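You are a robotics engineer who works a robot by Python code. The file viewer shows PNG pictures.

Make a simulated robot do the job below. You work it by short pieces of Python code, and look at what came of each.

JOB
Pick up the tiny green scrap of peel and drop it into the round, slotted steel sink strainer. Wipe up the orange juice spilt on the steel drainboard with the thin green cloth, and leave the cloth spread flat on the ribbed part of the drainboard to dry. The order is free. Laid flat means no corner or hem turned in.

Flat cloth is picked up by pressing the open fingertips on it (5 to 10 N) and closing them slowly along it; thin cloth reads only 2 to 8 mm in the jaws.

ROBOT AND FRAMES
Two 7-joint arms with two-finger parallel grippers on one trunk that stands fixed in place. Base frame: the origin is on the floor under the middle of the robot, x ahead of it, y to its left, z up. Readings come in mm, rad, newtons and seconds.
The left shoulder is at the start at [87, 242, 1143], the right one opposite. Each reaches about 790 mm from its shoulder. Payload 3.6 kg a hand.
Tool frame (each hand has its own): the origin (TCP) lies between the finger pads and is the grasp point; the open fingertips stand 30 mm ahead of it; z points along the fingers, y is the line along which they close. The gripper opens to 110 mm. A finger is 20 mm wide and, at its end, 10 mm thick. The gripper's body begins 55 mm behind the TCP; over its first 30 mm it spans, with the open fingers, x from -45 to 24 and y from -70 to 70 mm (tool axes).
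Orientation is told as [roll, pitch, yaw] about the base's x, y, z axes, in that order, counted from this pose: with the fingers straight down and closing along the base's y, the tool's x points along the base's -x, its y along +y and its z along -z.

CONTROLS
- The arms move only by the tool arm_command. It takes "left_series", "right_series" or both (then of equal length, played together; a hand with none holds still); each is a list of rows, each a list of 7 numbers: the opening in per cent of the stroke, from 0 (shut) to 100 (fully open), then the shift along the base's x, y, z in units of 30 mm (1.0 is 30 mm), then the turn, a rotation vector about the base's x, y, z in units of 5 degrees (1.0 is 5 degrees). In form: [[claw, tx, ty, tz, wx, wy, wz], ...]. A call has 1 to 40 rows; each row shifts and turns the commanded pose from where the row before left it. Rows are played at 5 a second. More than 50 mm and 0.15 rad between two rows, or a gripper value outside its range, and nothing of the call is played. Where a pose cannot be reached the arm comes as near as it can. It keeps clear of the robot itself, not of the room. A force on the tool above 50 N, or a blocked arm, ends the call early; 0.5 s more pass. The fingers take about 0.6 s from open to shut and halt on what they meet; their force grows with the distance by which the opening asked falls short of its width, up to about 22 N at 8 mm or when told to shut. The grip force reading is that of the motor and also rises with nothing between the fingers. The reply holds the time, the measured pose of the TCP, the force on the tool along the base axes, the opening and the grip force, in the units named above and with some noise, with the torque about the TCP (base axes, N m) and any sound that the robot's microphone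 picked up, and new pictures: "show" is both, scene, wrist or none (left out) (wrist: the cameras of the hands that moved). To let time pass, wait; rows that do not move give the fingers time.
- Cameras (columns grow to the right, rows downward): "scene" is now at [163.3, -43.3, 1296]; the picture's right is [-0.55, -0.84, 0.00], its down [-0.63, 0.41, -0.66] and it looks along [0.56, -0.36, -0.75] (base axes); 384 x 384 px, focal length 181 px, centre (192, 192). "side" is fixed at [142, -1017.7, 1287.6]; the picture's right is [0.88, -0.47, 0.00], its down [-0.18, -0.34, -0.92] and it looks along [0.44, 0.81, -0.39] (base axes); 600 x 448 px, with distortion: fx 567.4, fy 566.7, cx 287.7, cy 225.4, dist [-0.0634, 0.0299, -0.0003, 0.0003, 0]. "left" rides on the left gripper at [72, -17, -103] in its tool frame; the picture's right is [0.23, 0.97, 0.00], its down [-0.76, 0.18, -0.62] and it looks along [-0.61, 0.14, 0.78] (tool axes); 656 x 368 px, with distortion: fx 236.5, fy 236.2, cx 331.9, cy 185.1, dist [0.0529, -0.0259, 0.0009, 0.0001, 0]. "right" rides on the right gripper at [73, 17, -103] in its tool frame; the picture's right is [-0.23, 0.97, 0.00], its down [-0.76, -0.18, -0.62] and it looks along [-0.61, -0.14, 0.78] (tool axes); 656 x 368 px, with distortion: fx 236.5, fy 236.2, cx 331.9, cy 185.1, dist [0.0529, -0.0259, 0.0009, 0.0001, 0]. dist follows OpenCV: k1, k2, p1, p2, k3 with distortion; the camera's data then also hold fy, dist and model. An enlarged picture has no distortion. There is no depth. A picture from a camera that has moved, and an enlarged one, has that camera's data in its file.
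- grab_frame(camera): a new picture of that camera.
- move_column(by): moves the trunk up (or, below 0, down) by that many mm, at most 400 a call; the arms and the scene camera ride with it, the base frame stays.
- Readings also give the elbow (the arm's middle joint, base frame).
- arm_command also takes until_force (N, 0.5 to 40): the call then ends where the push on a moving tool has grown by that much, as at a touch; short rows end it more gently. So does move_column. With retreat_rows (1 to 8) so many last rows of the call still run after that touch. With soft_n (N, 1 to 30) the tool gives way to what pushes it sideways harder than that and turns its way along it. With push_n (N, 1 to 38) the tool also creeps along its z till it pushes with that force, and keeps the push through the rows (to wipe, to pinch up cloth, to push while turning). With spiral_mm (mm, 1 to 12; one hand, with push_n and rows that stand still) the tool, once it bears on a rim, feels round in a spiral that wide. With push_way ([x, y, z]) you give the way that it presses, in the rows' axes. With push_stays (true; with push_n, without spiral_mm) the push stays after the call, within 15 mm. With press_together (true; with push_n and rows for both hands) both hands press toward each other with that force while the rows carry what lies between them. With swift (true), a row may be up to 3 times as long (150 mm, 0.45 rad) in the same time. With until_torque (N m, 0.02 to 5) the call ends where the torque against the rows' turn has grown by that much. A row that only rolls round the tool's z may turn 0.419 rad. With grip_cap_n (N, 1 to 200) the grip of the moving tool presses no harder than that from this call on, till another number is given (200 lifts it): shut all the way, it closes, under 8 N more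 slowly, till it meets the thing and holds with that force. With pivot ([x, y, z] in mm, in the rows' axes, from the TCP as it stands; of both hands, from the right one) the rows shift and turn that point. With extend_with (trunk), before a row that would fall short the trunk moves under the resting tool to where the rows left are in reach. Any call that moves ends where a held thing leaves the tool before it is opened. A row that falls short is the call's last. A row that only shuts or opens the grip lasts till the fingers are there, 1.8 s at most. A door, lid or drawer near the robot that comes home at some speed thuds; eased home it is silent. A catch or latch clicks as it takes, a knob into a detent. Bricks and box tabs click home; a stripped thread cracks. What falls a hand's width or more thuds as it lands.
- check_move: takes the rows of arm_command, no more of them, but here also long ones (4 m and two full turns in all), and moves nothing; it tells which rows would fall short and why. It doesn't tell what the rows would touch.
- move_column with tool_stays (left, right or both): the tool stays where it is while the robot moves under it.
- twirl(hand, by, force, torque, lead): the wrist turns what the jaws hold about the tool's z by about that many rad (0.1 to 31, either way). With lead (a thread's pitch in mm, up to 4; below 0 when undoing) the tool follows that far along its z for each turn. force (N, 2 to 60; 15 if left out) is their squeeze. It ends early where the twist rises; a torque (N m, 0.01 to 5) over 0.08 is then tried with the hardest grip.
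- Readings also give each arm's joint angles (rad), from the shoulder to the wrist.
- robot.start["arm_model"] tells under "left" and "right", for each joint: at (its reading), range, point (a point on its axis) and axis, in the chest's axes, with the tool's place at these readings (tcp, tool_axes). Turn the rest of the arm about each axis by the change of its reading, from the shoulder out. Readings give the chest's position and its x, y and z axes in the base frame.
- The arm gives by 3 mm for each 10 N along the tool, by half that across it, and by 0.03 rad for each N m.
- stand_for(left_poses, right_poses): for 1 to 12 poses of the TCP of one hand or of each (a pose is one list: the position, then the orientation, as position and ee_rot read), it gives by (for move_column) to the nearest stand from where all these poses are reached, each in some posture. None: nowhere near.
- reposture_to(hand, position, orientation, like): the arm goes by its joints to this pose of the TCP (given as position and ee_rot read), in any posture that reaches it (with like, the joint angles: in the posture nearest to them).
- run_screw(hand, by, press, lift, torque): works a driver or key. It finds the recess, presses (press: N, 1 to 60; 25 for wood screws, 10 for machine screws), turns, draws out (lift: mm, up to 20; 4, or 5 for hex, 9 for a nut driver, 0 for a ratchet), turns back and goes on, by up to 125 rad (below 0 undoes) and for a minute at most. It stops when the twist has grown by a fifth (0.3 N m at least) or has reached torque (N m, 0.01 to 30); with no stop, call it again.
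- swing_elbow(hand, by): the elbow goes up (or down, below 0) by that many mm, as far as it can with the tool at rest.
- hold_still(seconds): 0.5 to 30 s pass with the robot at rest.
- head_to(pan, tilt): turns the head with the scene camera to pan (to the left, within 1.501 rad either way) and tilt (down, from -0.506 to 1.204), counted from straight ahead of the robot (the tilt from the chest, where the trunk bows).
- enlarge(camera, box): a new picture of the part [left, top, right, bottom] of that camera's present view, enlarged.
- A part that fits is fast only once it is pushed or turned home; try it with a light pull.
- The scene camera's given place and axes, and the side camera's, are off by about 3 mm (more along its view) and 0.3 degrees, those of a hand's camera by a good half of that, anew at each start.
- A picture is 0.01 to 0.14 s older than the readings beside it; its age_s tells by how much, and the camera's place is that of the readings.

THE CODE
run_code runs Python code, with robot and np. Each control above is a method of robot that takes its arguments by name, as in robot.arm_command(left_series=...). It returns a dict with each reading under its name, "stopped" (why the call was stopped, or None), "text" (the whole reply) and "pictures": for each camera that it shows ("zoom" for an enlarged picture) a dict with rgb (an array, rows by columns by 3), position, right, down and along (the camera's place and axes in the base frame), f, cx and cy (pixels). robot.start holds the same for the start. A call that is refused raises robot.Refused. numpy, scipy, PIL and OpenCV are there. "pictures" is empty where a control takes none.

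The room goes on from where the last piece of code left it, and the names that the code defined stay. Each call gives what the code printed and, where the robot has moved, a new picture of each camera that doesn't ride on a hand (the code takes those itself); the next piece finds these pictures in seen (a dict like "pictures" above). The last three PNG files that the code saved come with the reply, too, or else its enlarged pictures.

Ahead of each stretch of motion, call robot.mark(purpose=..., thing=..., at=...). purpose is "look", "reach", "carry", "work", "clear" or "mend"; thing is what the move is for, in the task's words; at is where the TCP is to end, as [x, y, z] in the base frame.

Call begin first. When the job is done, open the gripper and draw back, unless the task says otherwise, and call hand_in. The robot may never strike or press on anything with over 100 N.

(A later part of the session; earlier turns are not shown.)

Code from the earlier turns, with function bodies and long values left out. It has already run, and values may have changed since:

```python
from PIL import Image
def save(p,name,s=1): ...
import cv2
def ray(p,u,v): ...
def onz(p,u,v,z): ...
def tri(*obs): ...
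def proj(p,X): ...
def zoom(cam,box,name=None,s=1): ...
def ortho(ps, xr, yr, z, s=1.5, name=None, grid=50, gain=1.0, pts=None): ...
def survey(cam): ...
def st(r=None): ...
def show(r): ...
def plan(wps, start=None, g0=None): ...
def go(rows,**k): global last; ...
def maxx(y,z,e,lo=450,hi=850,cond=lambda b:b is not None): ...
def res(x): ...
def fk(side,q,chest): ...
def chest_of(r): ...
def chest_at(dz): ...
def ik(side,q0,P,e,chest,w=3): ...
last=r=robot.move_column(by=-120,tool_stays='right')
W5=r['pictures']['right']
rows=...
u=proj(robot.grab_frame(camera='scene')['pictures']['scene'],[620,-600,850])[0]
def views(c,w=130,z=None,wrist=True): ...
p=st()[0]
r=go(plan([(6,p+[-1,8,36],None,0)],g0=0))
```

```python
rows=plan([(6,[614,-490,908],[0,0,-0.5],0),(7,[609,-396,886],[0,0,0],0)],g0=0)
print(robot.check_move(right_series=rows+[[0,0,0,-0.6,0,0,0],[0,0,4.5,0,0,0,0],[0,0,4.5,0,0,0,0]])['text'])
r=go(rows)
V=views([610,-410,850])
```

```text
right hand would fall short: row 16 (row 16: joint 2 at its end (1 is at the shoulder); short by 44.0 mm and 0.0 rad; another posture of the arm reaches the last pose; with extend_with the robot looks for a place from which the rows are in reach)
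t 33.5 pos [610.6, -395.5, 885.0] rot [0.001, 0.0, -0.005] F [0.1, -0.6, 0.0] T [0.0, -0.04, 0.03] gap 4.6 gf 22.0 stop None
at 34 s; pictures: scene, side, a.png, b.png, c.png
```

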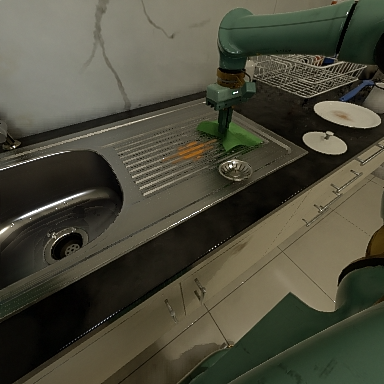

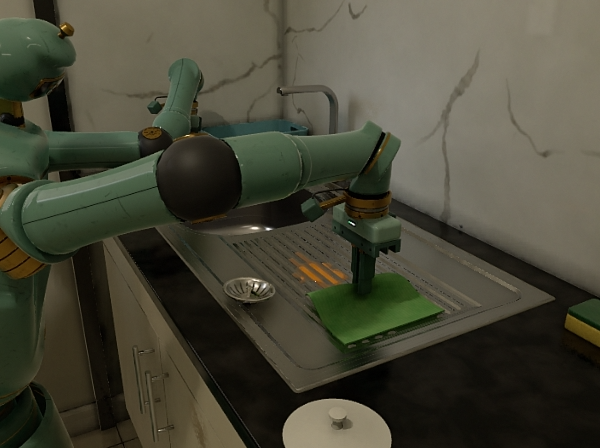

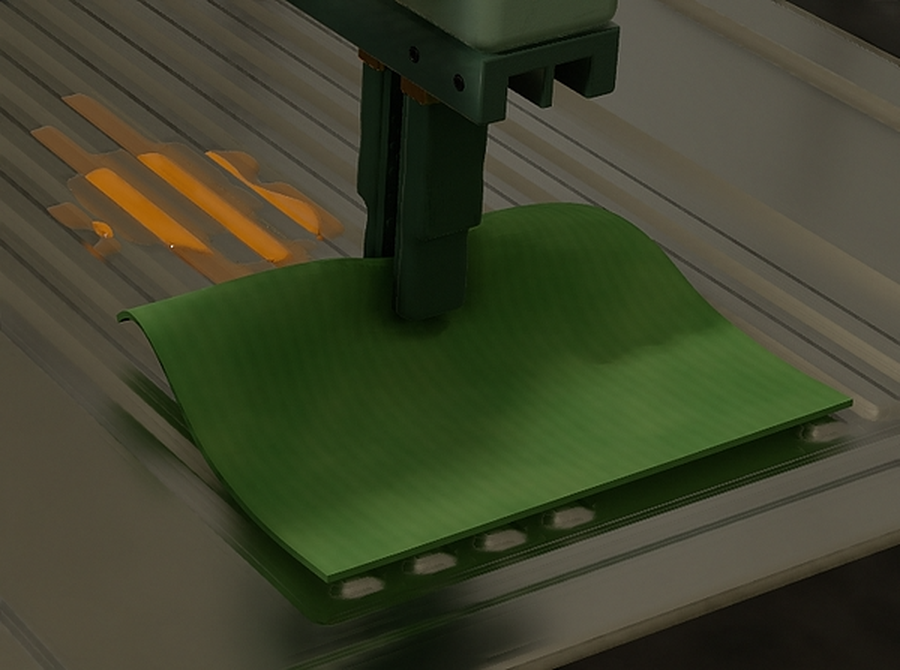

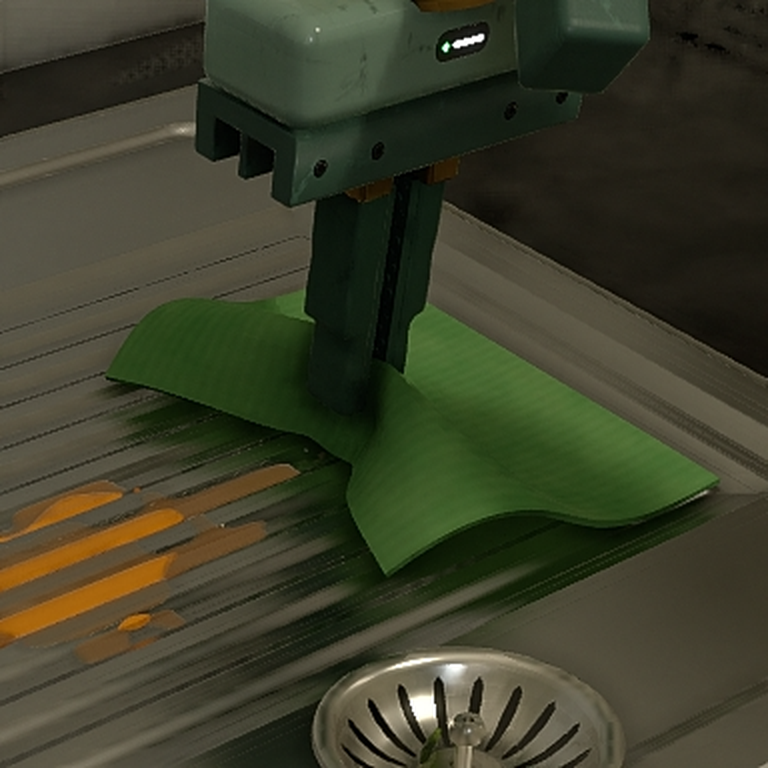

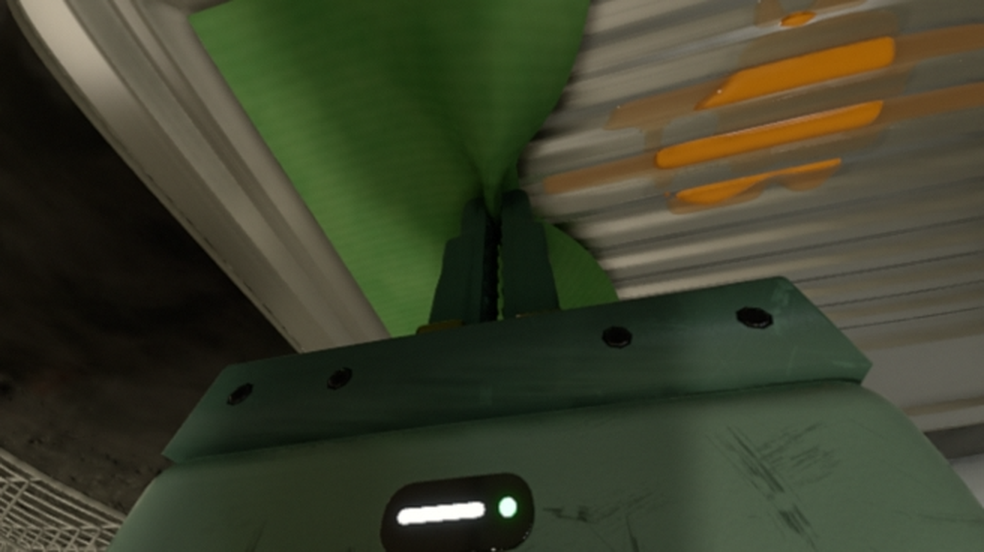

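```python
p=st()[0]
r=go(plan([(4,[608,-404,872],None,0),(6,[608,-406,862],None,0)],g0=0),until_force=4)
print(r['right_joint angles'],r['right_elbow'])
p=st()[0]
for ye,yaw,roll in ((-170,0,0),(-150,0,0),(-130,0,0),(-130,0,8)):
    print(ye,roll,robot.check_move(right_series=plan([(30,[606,ye,p[2]],[roll,0,yaw],0)],g0=0))['text'])
V=views([610,-410,850])
```

```text
t 35.6 pos [605.6, -404.9, 868.2] rot [0.001, 0.0, 0.002] F [0.4, 0.8, 2.5] T [0.02, 0.01, 0.02] gap 4.6 gf 21.7 stop stopped in row 8 (right hand): the force on the tool changed by as much as was asked; the commanded pose now lies on the row's line, as far along as the tool got
[-0.583, 2.217, 0.833, 1.44, 2.473, -1.691, 0.86] [327.9, -478.4, 1094.2]
-170 0 every row is in reach
-150 0 right hand would fall short: row 27, 28 (row 27: joint 2 at its end (1 is at the shoulder); short by 7.0 mm and 0.0 rad; another posture of the arm reaches the last pose; with extend_with the robot looks for a place from which the rows are in reach)
-130 0 right hand would fall short: row 24, 25, 26, 27, 28 (row 24: joint 2 at its end (1 is at the shoulder); short by 8.0 mm and 0.0 rad; another posture of the arm reaches the last pose; with extend_with the robot looks for a place from which the rows are in reach)
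-130 8 right hand would fall short: row 27, 28 (row 27: joint 2 at its end (1 is at the shoulder); short by 3.0 mm and 0.0 rad; another posture of the arm reaches the last pose; with extend_with the robot looks for a place from which the rows are in reach)
at 36 s; pictures: scene, side, a.png, b.png, c.png
```

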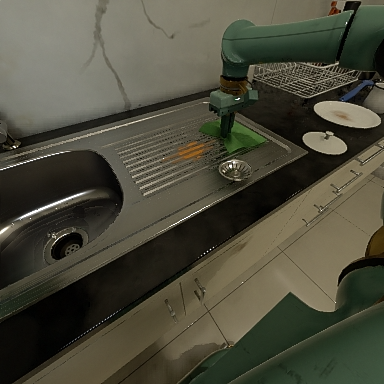

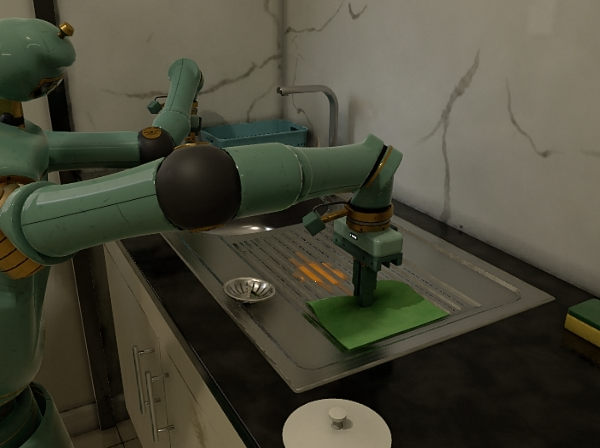

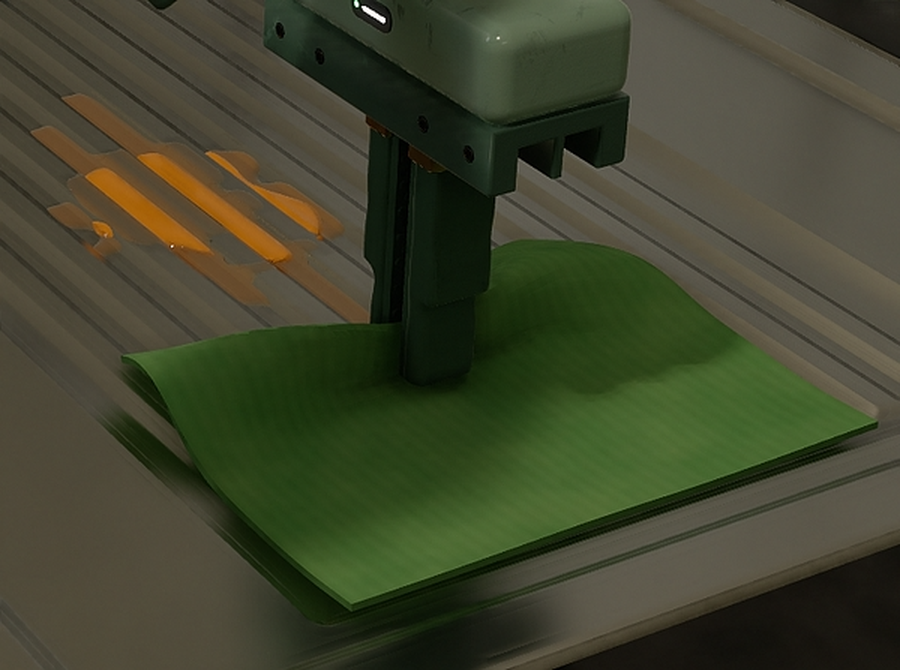

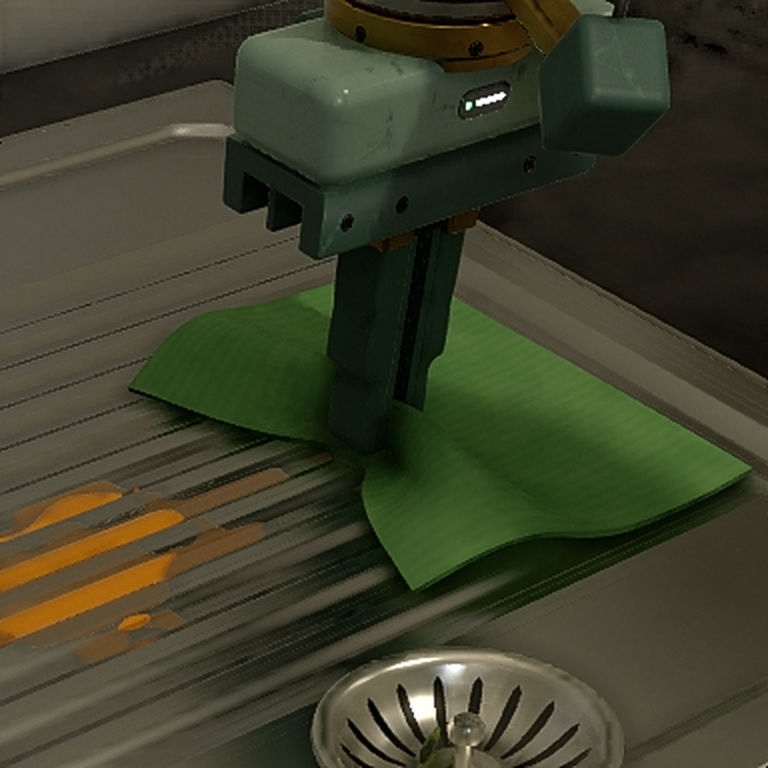

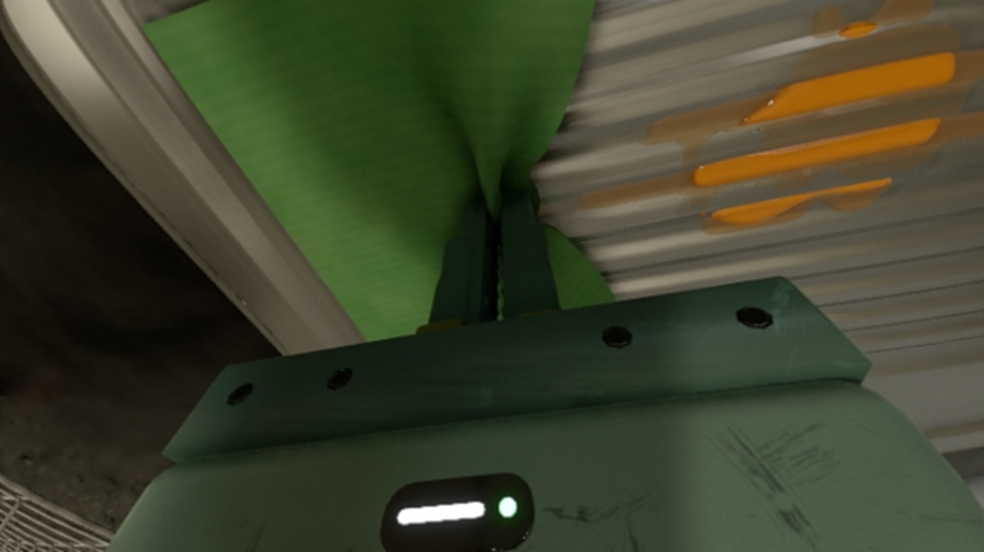

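```python
robot.mark(purpose='work',thing='orange juice, wiped with the thin green cloth',at=[606,-165,868])
def stroke(d,n,g=0,ramp=3):
    w=np.minimum(np.minimum(np.arange(1,n+1),np.arange(n,0,-1))/ramp,1.0);w/=w.sum()
    return [[g/1.1]+[float(x) for x in np.array(d)*k/30]+[0,0,0] for k in w]
p=st()[0]
r=go(stroke([0,-165-p[1],0],34),push_n=5);print(r['right_joint angles'],r['left_position'])
V=views([606,-270,840],190)
```

```text
t 42.8 pos [605.1, -165.8, 867.3] rot [-0.001, 0.0, 0.004] F [-0.2, -2.3, 6.2] T [-0.06, 0.05, -0.01] gap 4.6 gf 22.5 stop None
[-0.873, 2.581, 1.304, 1.562, 2.41, -1.798, 1.511] [573.4, 357.1, 900.7]
at 43 s; pictures: scene, side, a.png, b.png, c.png
```

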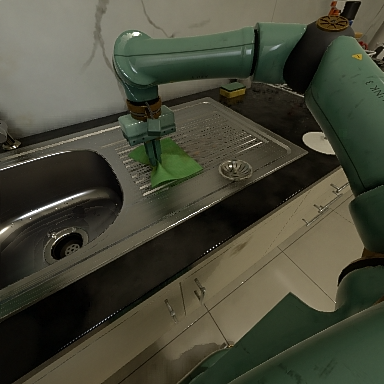

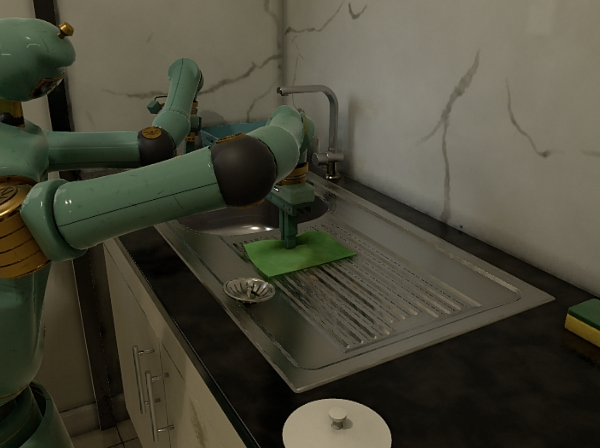

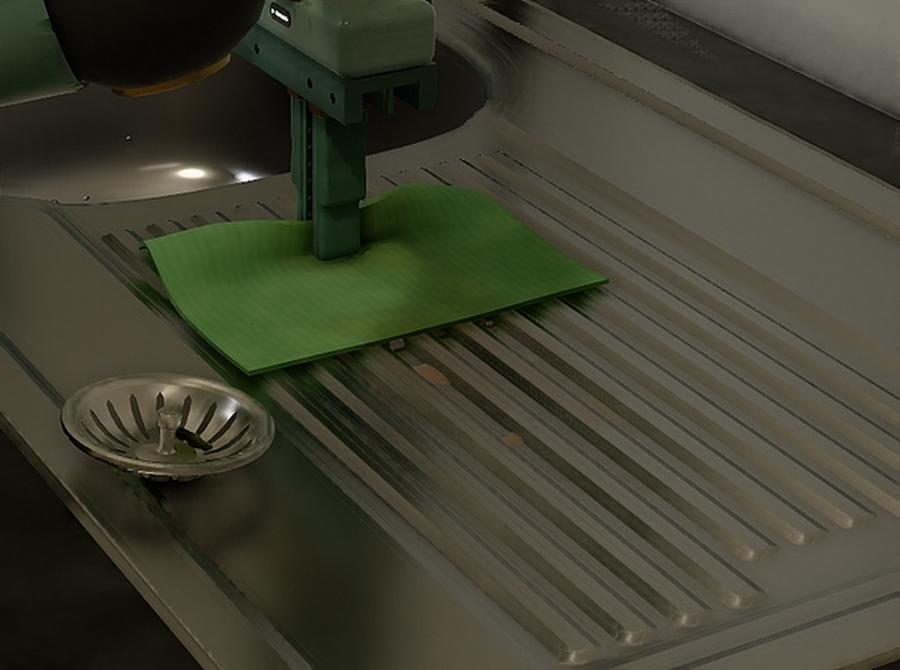

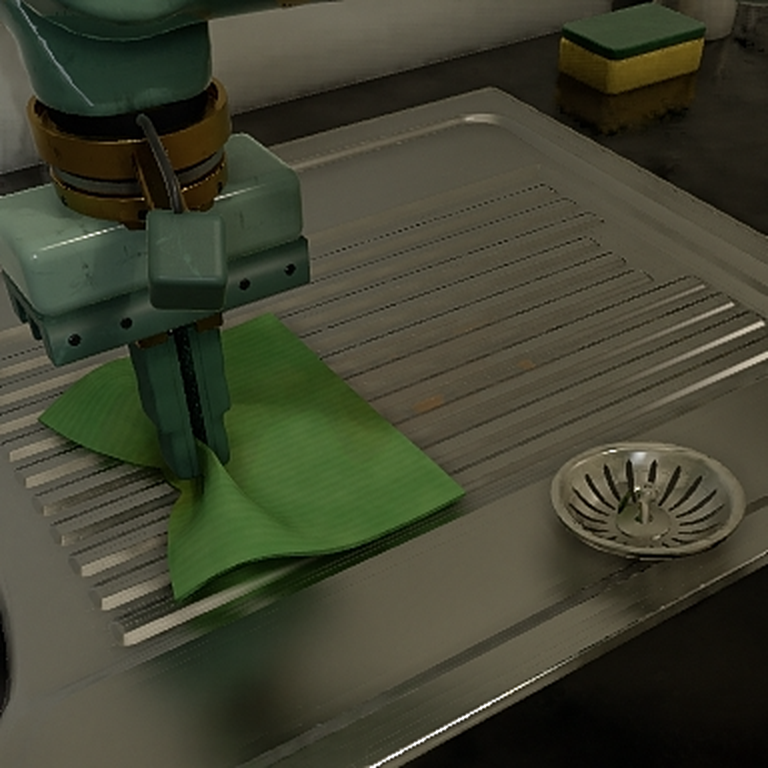

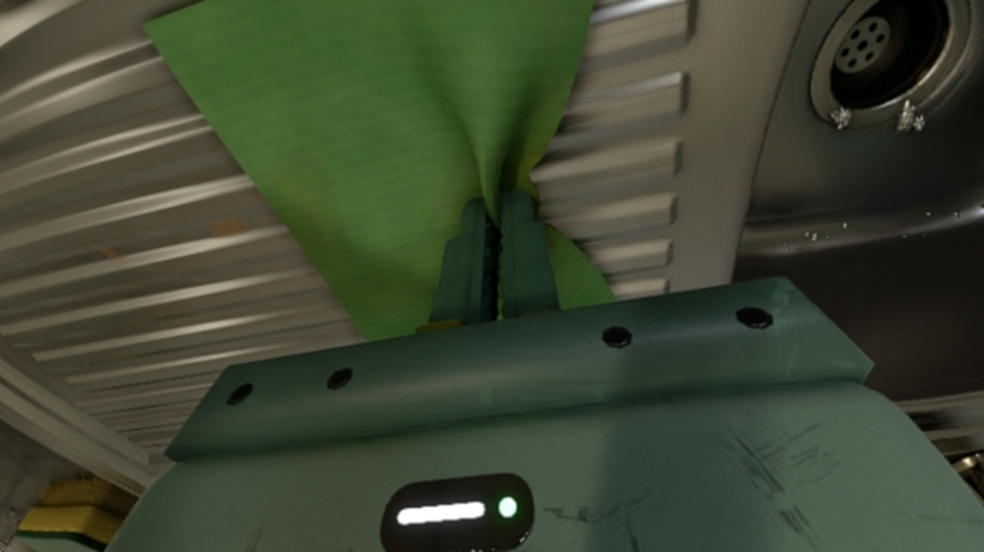

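```python
def tiles(cam,xs,ys,w=60,z=835):
    f=robot.grab_frame(camera=cam)['pictures'][cam];H,W=f['rgb'].shape[:2];out=[f]
    for x in xs:
        for y in ys:
            c=np.array([x,y,z],float);u=proj(f,c)[0];h=max(w*f['f']/((c-f['position'])@f['along']),W/12);hv=h*H/W
            u=[np.clip(u[0],h,W-h),np.clip(u[1],hv,H-hv)]
            out.append(zoom(cam,[u[0]-h,u[1]-hv,u[0]+h,u[1]+hv]))
    return out
def residue(xr=(490,750),yr=(-500,-60),s=2.4):
    ims=[]
    for cam,nm in (('side','a'),('scene','b')):
        T=tiles(cam,(680,580),(-120,-200,-280,-360,-440),80)
        raw=ortho(T,xr,yr,834.5,s,nm,gain=2.0).astype(float)
        raw=cv2.GaussianBlur(raw,(0,0),2)
        o=(raw[...,0]-raw[...,1])/(raw[...,0]+raw[...,1]+8)
        ims.append(np.clip((o-np.median(o))*2500+60,0,255).astype(np.uint8))
    Image.fromarray(np.vstack(ims)).save('c.png')
residue()
```

```text
at 43 s; pictures: a.png, b.png, c.png
```

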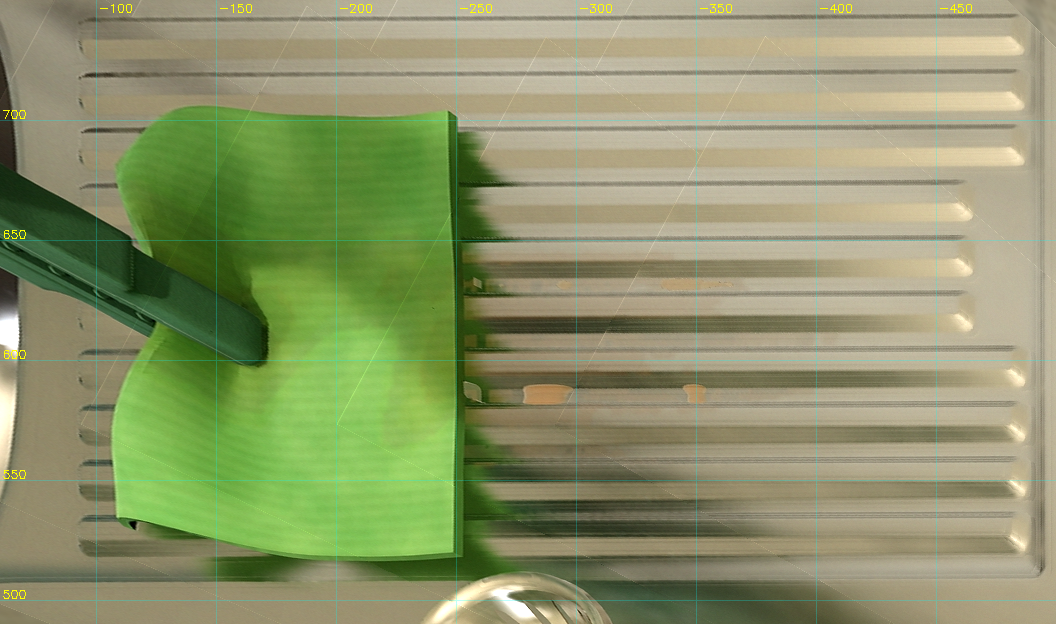

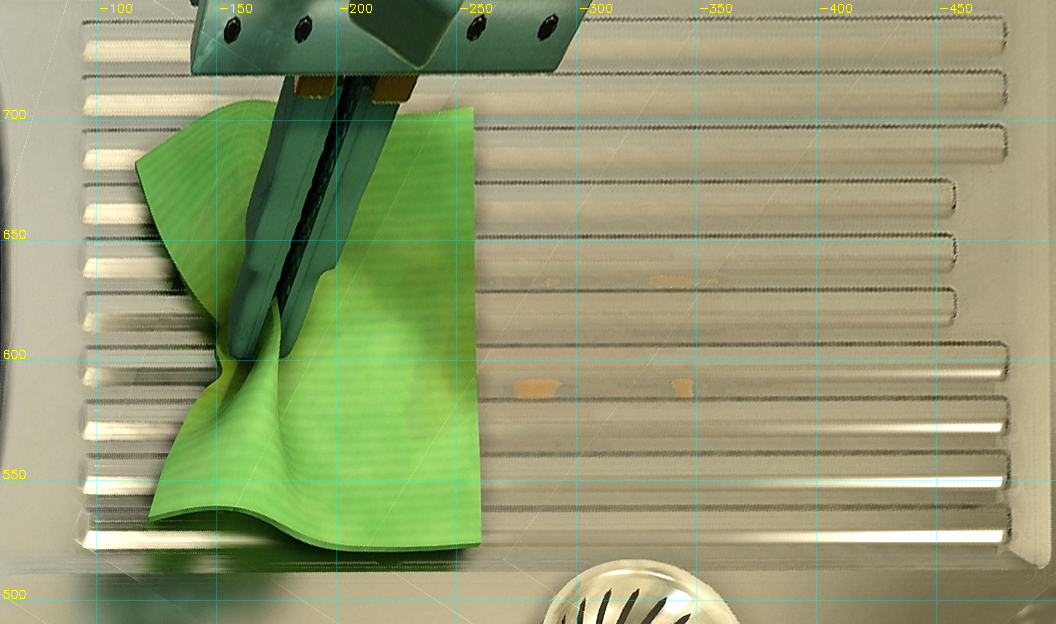

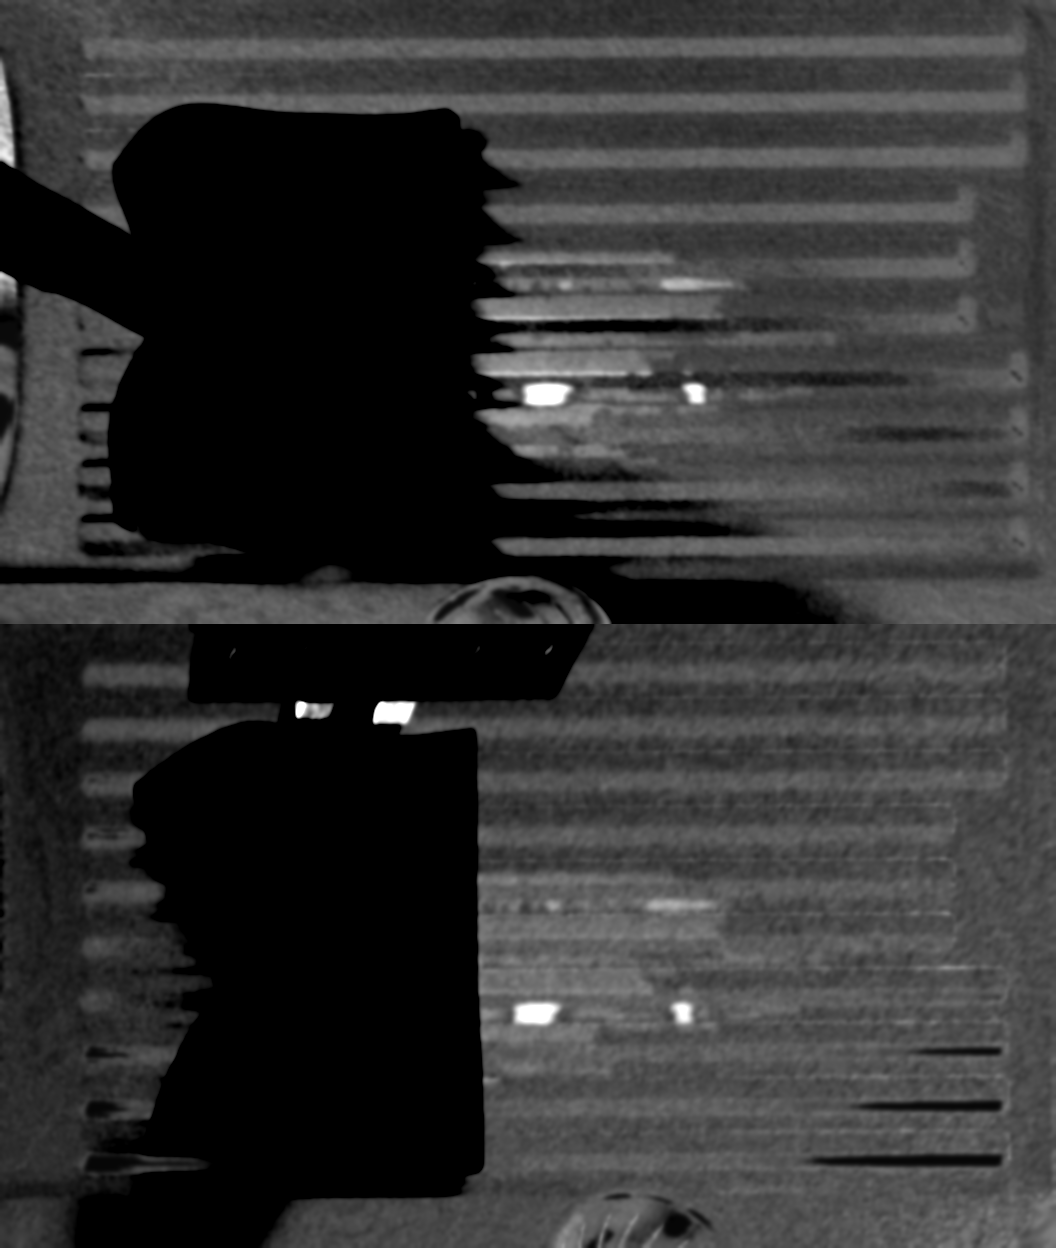

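```python
robot.mark(purpose='work',thing='orange juice, wiped with the thin green cloth',at=[592,-378,868])
p=st()[0];z=p[2];e=np.degrees(st()[1].as_euler('xyz'))
rows=plan([(6,[593,-192,z],e,0),(22,[592,-362,z],e,0),(4,[592,-378,z],e,0)],g0=0)
r=go(rows,push_n=5)
residue()
```

```text
t 49.5 pos [591.5, -376.0, 868.5] rot [0.004, -0.001, 0.006] F [1.3, 2.1, 5.9] T [0.06, -0.01, -0.02] gap 4.6 gf 21.6 stop None
at 50 s; pictures: scene, side, a.png, b.png, c.png
```

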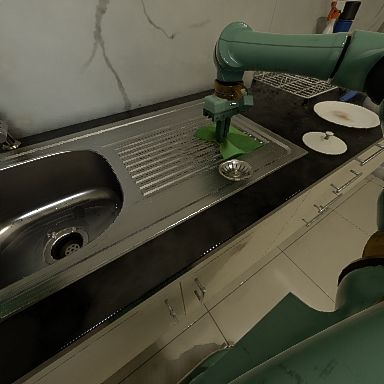

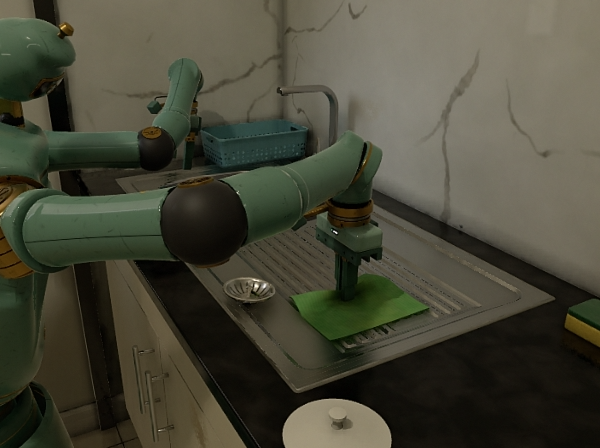

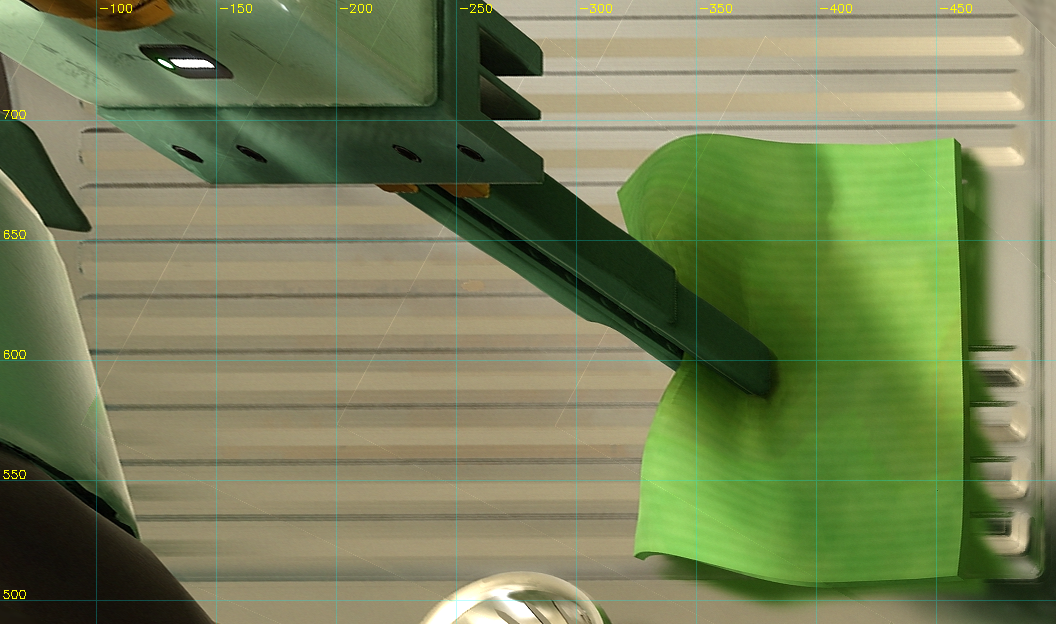

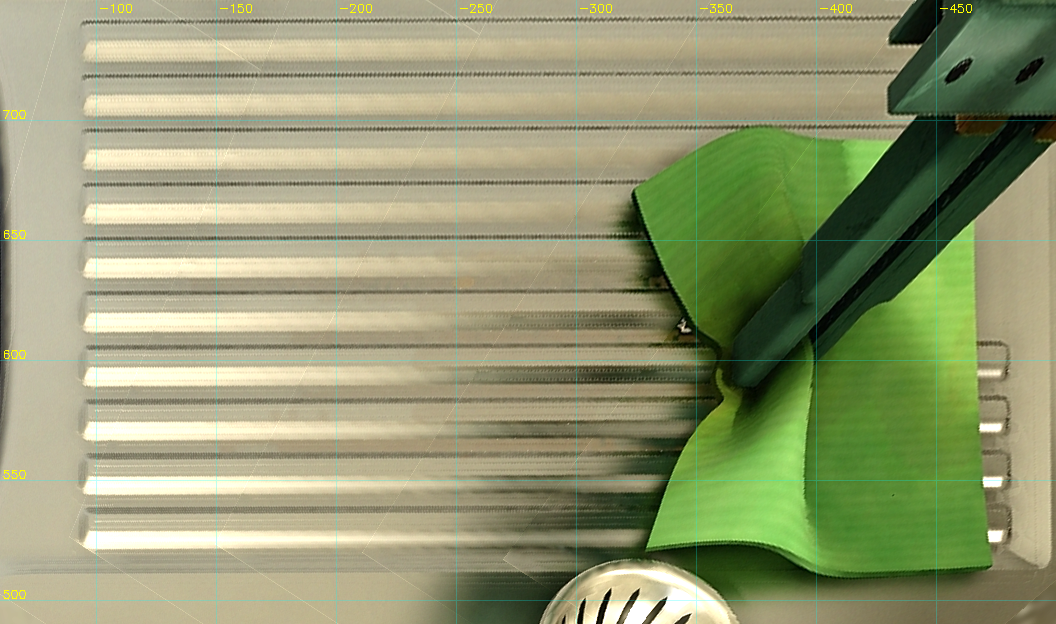

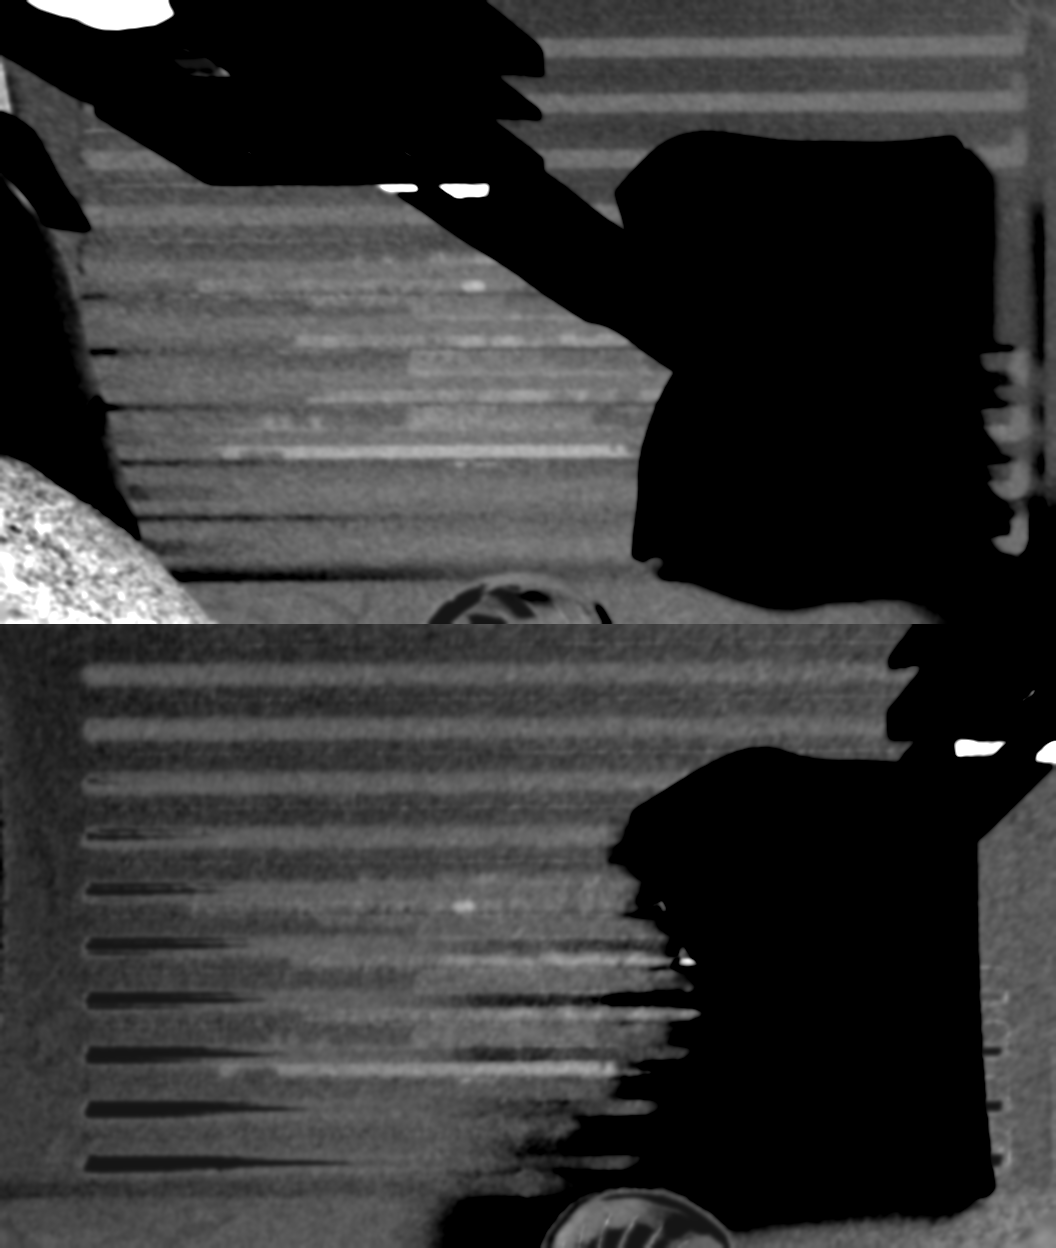

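```python
robot.mark(purpose='work',thing='orange juice, wiped with the thin green cloth',at=[629,-168,868])
p=st()[0];z=p[2];e=np.degrees(st()[1].as_euler('xyz'))
rows=plan([(4,[610,-383,z],e,0),(5,[629,-362,z],e,0),(25,[629,-182,z],e,0),(4,[629,-166,z],e,0)],g0=0)
print(robot.check_move(right_series=rows)['text'])
r=go(rows,push_n=4)
residue()
```

```text
right hand would fall short: row 34, 35, 36, 37 (row 34: joint 2 at its end (1 is at the shoulder); short by 5.0 mm and 0.0 rad; another posture of the arm reaches the last pose; with extend_with the robot looks for a place from which the rows are in reach)
t 56.5 pos [630.7, -187.1, 867.7] rot [0.001, 0.0, 0.003] F [-0.5, -0.8, 5.1] T [0.0, 0.07, -0.02] gap 4.6 gf 21.9 stop None
at 57 s; pictures: scene, side, a.png, b.png, c.png
```

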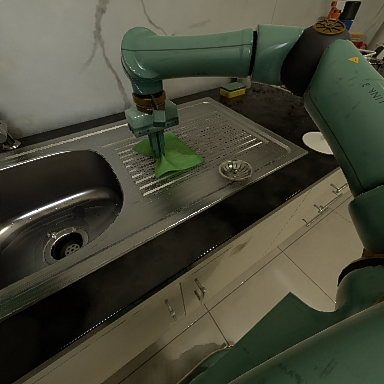

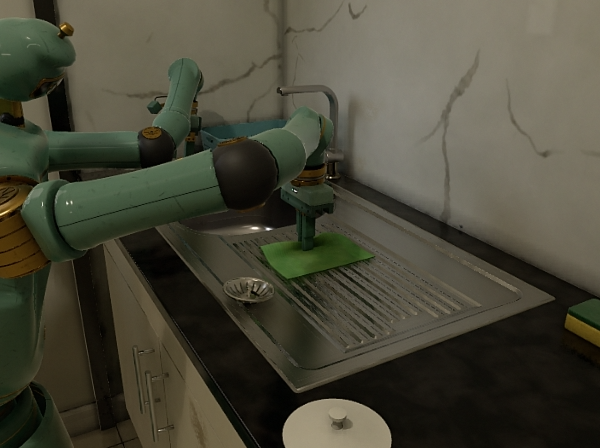

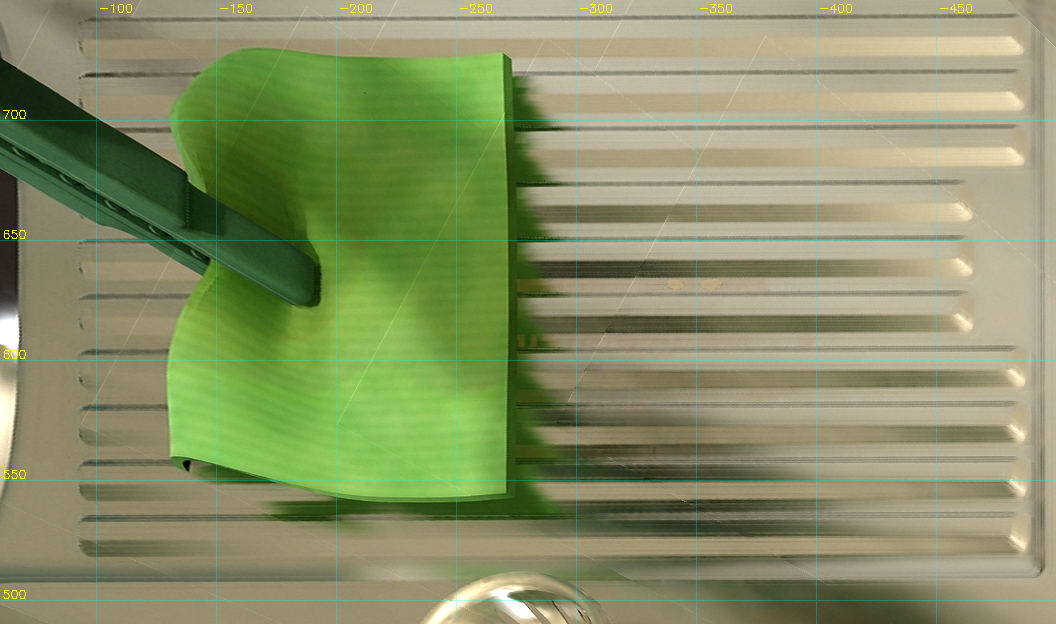

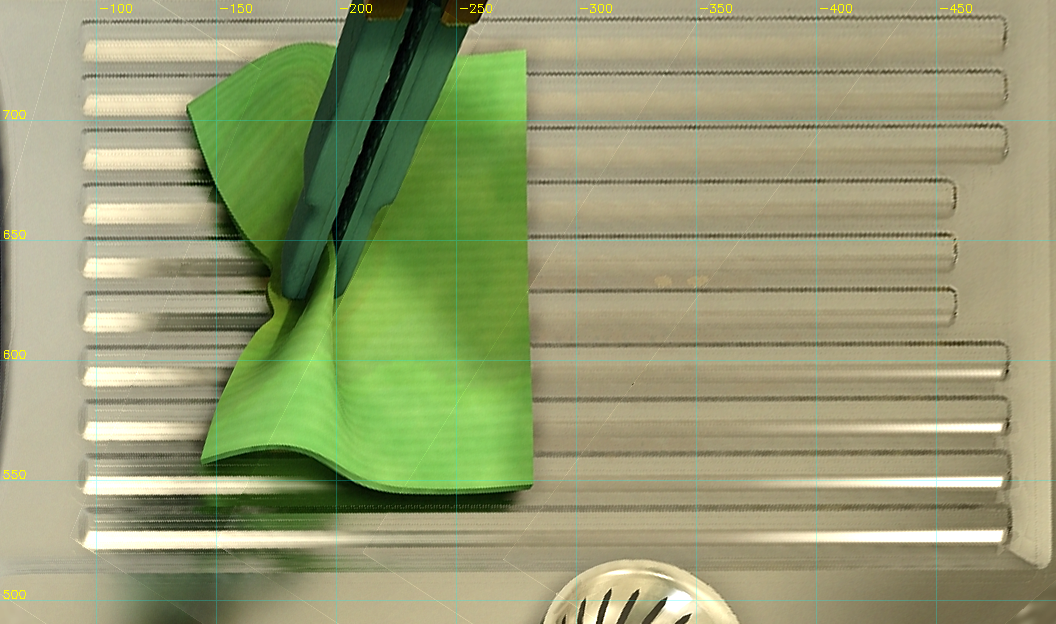

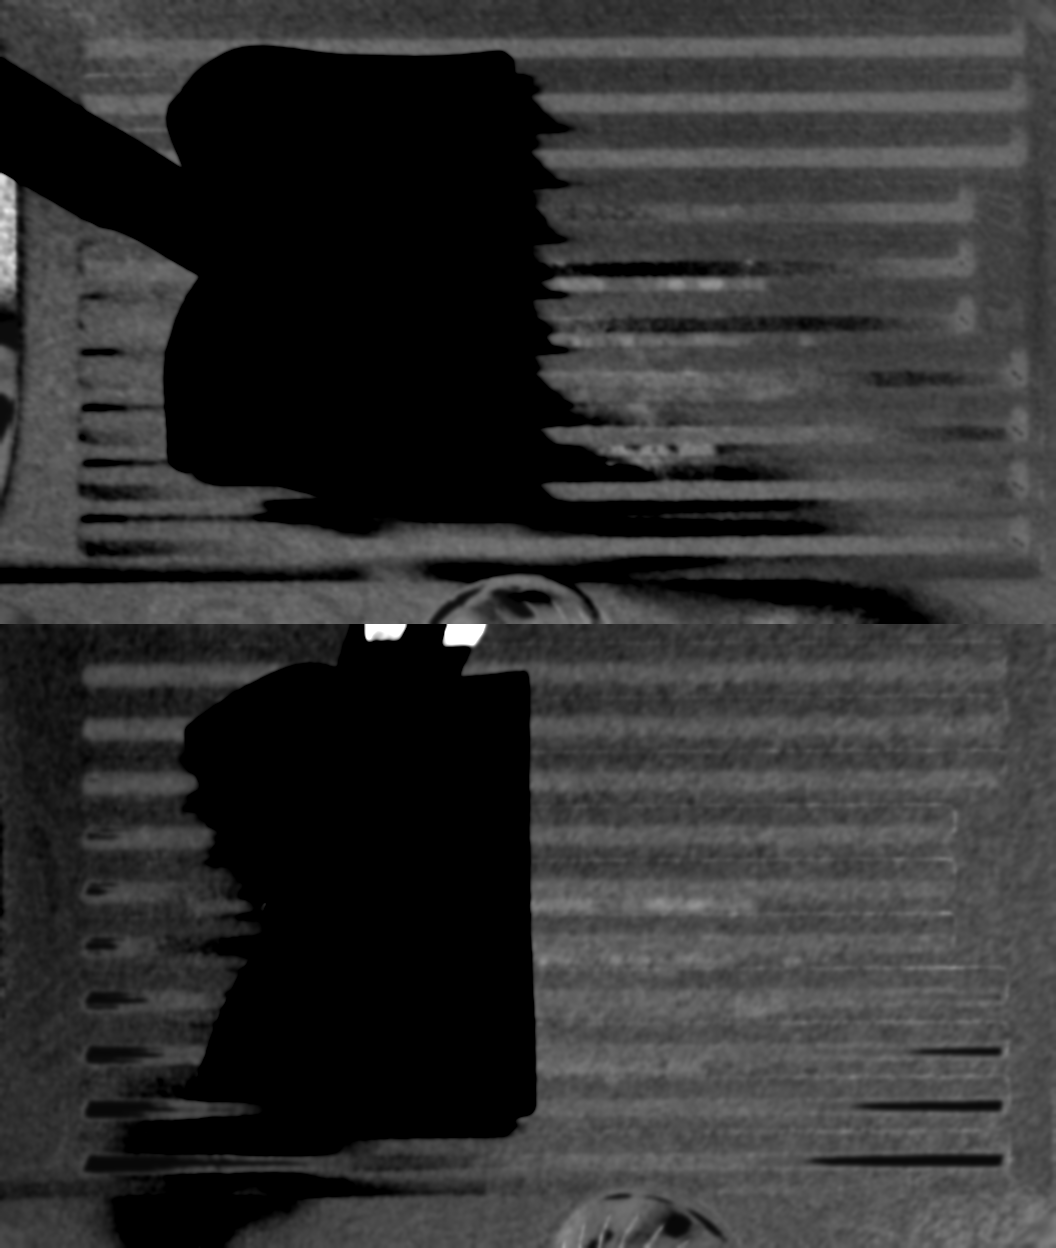

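```python
print(last['text'])
V=views([605,-320,835],75)
```

```text
clock: 56.5
left_position: [573.4, 357.2, 900.7]
left_ee_rot: [-0.003, 0.152, 0.0]
left_ft_force: [0.0, 0.3, 0.0]
left_torque: [-0.02, 0.01, 0.0]
left_finger_gap: 110.1
left_grasp_force: 0.0
left_joint angles: [1.845, -0.41, 1.108, 1.51, 0.258, 2.855, 0.733]
left_elbow: [448.0, 140.6, 976.3]
right_position: [630.7, -187.1, 867.7]
right_ee_rot: [0.001, 0.0, 0.003]
right_ft_force: [-0.5, -0.8, 5.1]
right_torque: [0.0, 0.07, -0.02]
right_finger_gap: 4.6
right_grasp_force: 21.9
right_joint angles: [-0.89, 2.581, 1.302, 1.447, 2.417, -1.824, 1.412]
right_elbow: [414.8, -382.4, 1070.7]
right hand out of reach, approached as far as the arm can: row 34 (row 34: joint 2 at its end (1 is at the shoulder); short by 3.0 mm and 0.0 rad)
right joints allow a turn about the tool's z of: [1.396, -4.538]
trunk travel left (down, up): [-112.0, 651.0]
chest position: [131.1, -0.3, 998.9]
chest axes: [[0.9319, 0.0, -0.3627], [0.0, 1.0, 0.0], [0.3627, 0.0, 0.9319]]
head pan, tilt: [-0.578, 0.845]
at 57 s; pictures: a.png, b.png, c.png
```

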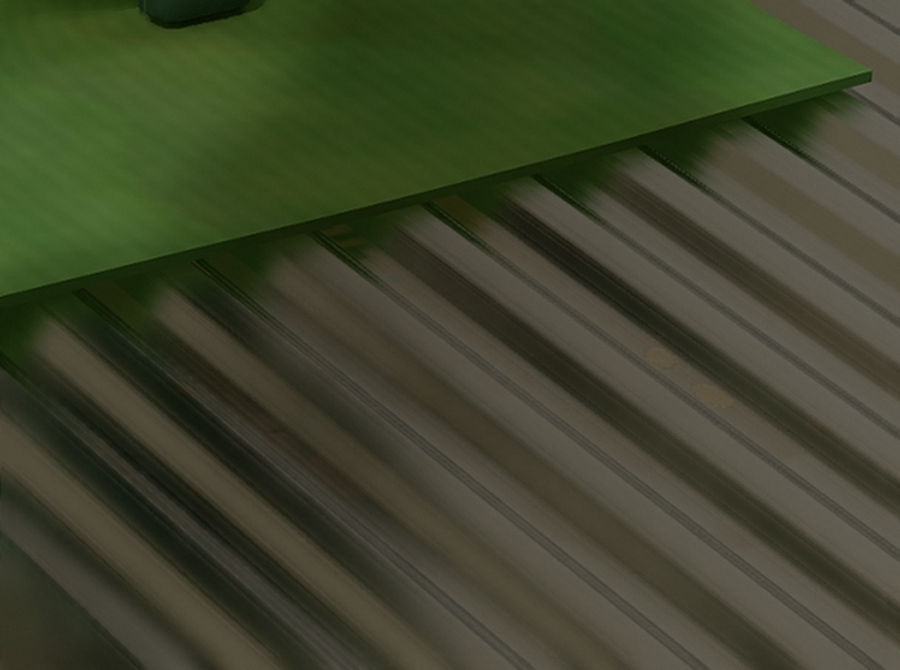

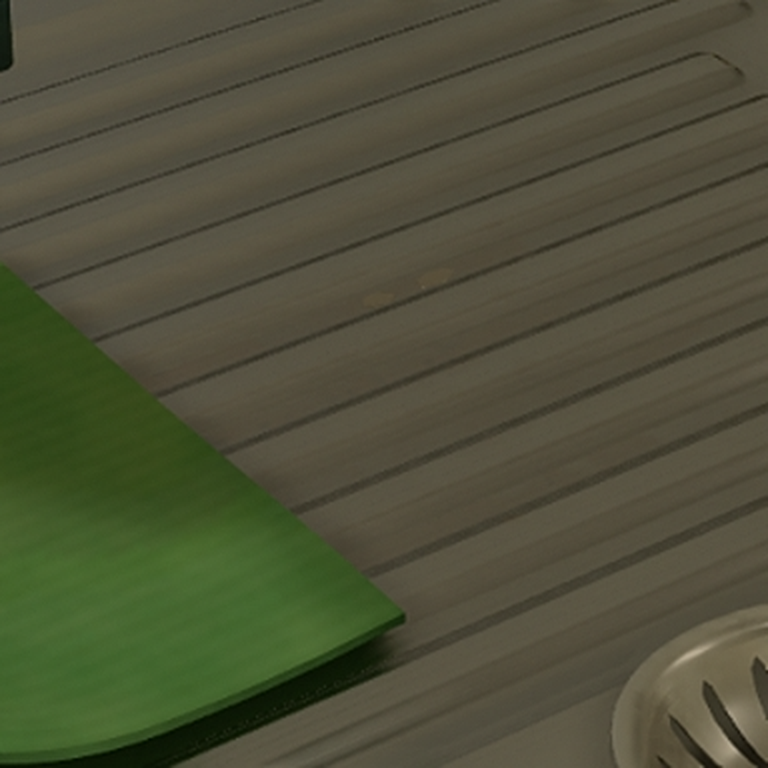

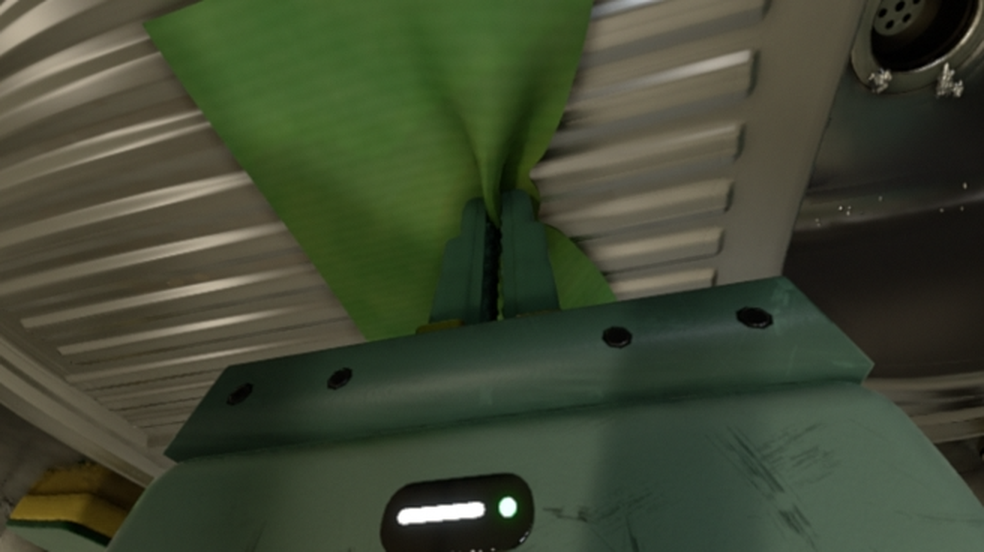

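```python
robot.mark(purpose='work',thing='orange juice, wiped with the thin green cloth',at=[665,-366,868])
p=st()[0];z=p[2];e=np.degrees(st()[1].as_euler('xyz'))
rows=plan([(8,[663,-214,z],e,0),(22,[665,-354,z],e,0),(4,[665,-368,z],e,0)],g0=0)
c=robot.check_move(right_series=rows)['text'];print(c)
if 'every row' in c:
    r=go(rows,push_n=4)
    residue(xr=(500,780))
```

```text
right hand would fall short: row 2, 4, 6 (row 2: joint 2 at its end (1 is at the shoulder); short by 3.0 mm and 0.0 rad; another posture of the arm reaches the last pose; with extend_with the robot looks for a place from which the rows are in reach)
at 57 s; pictures: scene, side
```

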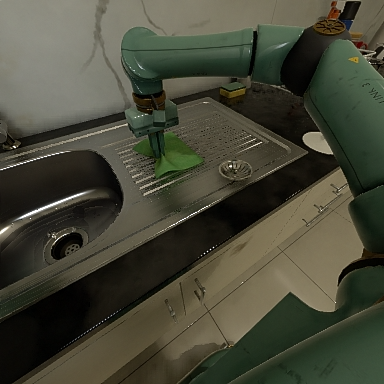

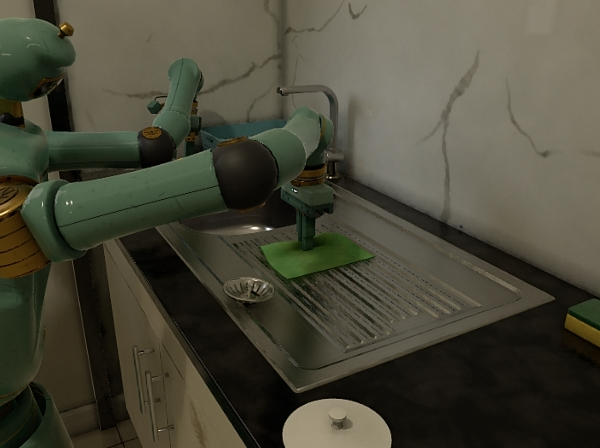

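```python
for y1,y2 in ((-200,-226),(-204,-236),(-208,-246)):
    rows=plan([(3,[637,y1,z],e,0),(7,[663,y2,z],e,0),(20,[665,-354,z],e,0),(4,[665,-368,z],e,0)],g0=0)
    c=robot.check_move(right_series=rows)['text'];print(c)
    if 'every row' in c: break
if 'every row' in c:
    r=go(rows,push_n=4)
    residue(xr=(500,780))
```

```text
every row is in reach
t 58.4 pos [655.8, -216.9, 868.1] rot [0.006, 0.002, -0.004] F [-0.7, 0.8, 4.3] T [0.04, 0.04, 0.05] gap 4.6 gf 22.1 stop None
at 58 s; pictures: scene, side, a.png, b.png, c.png
```

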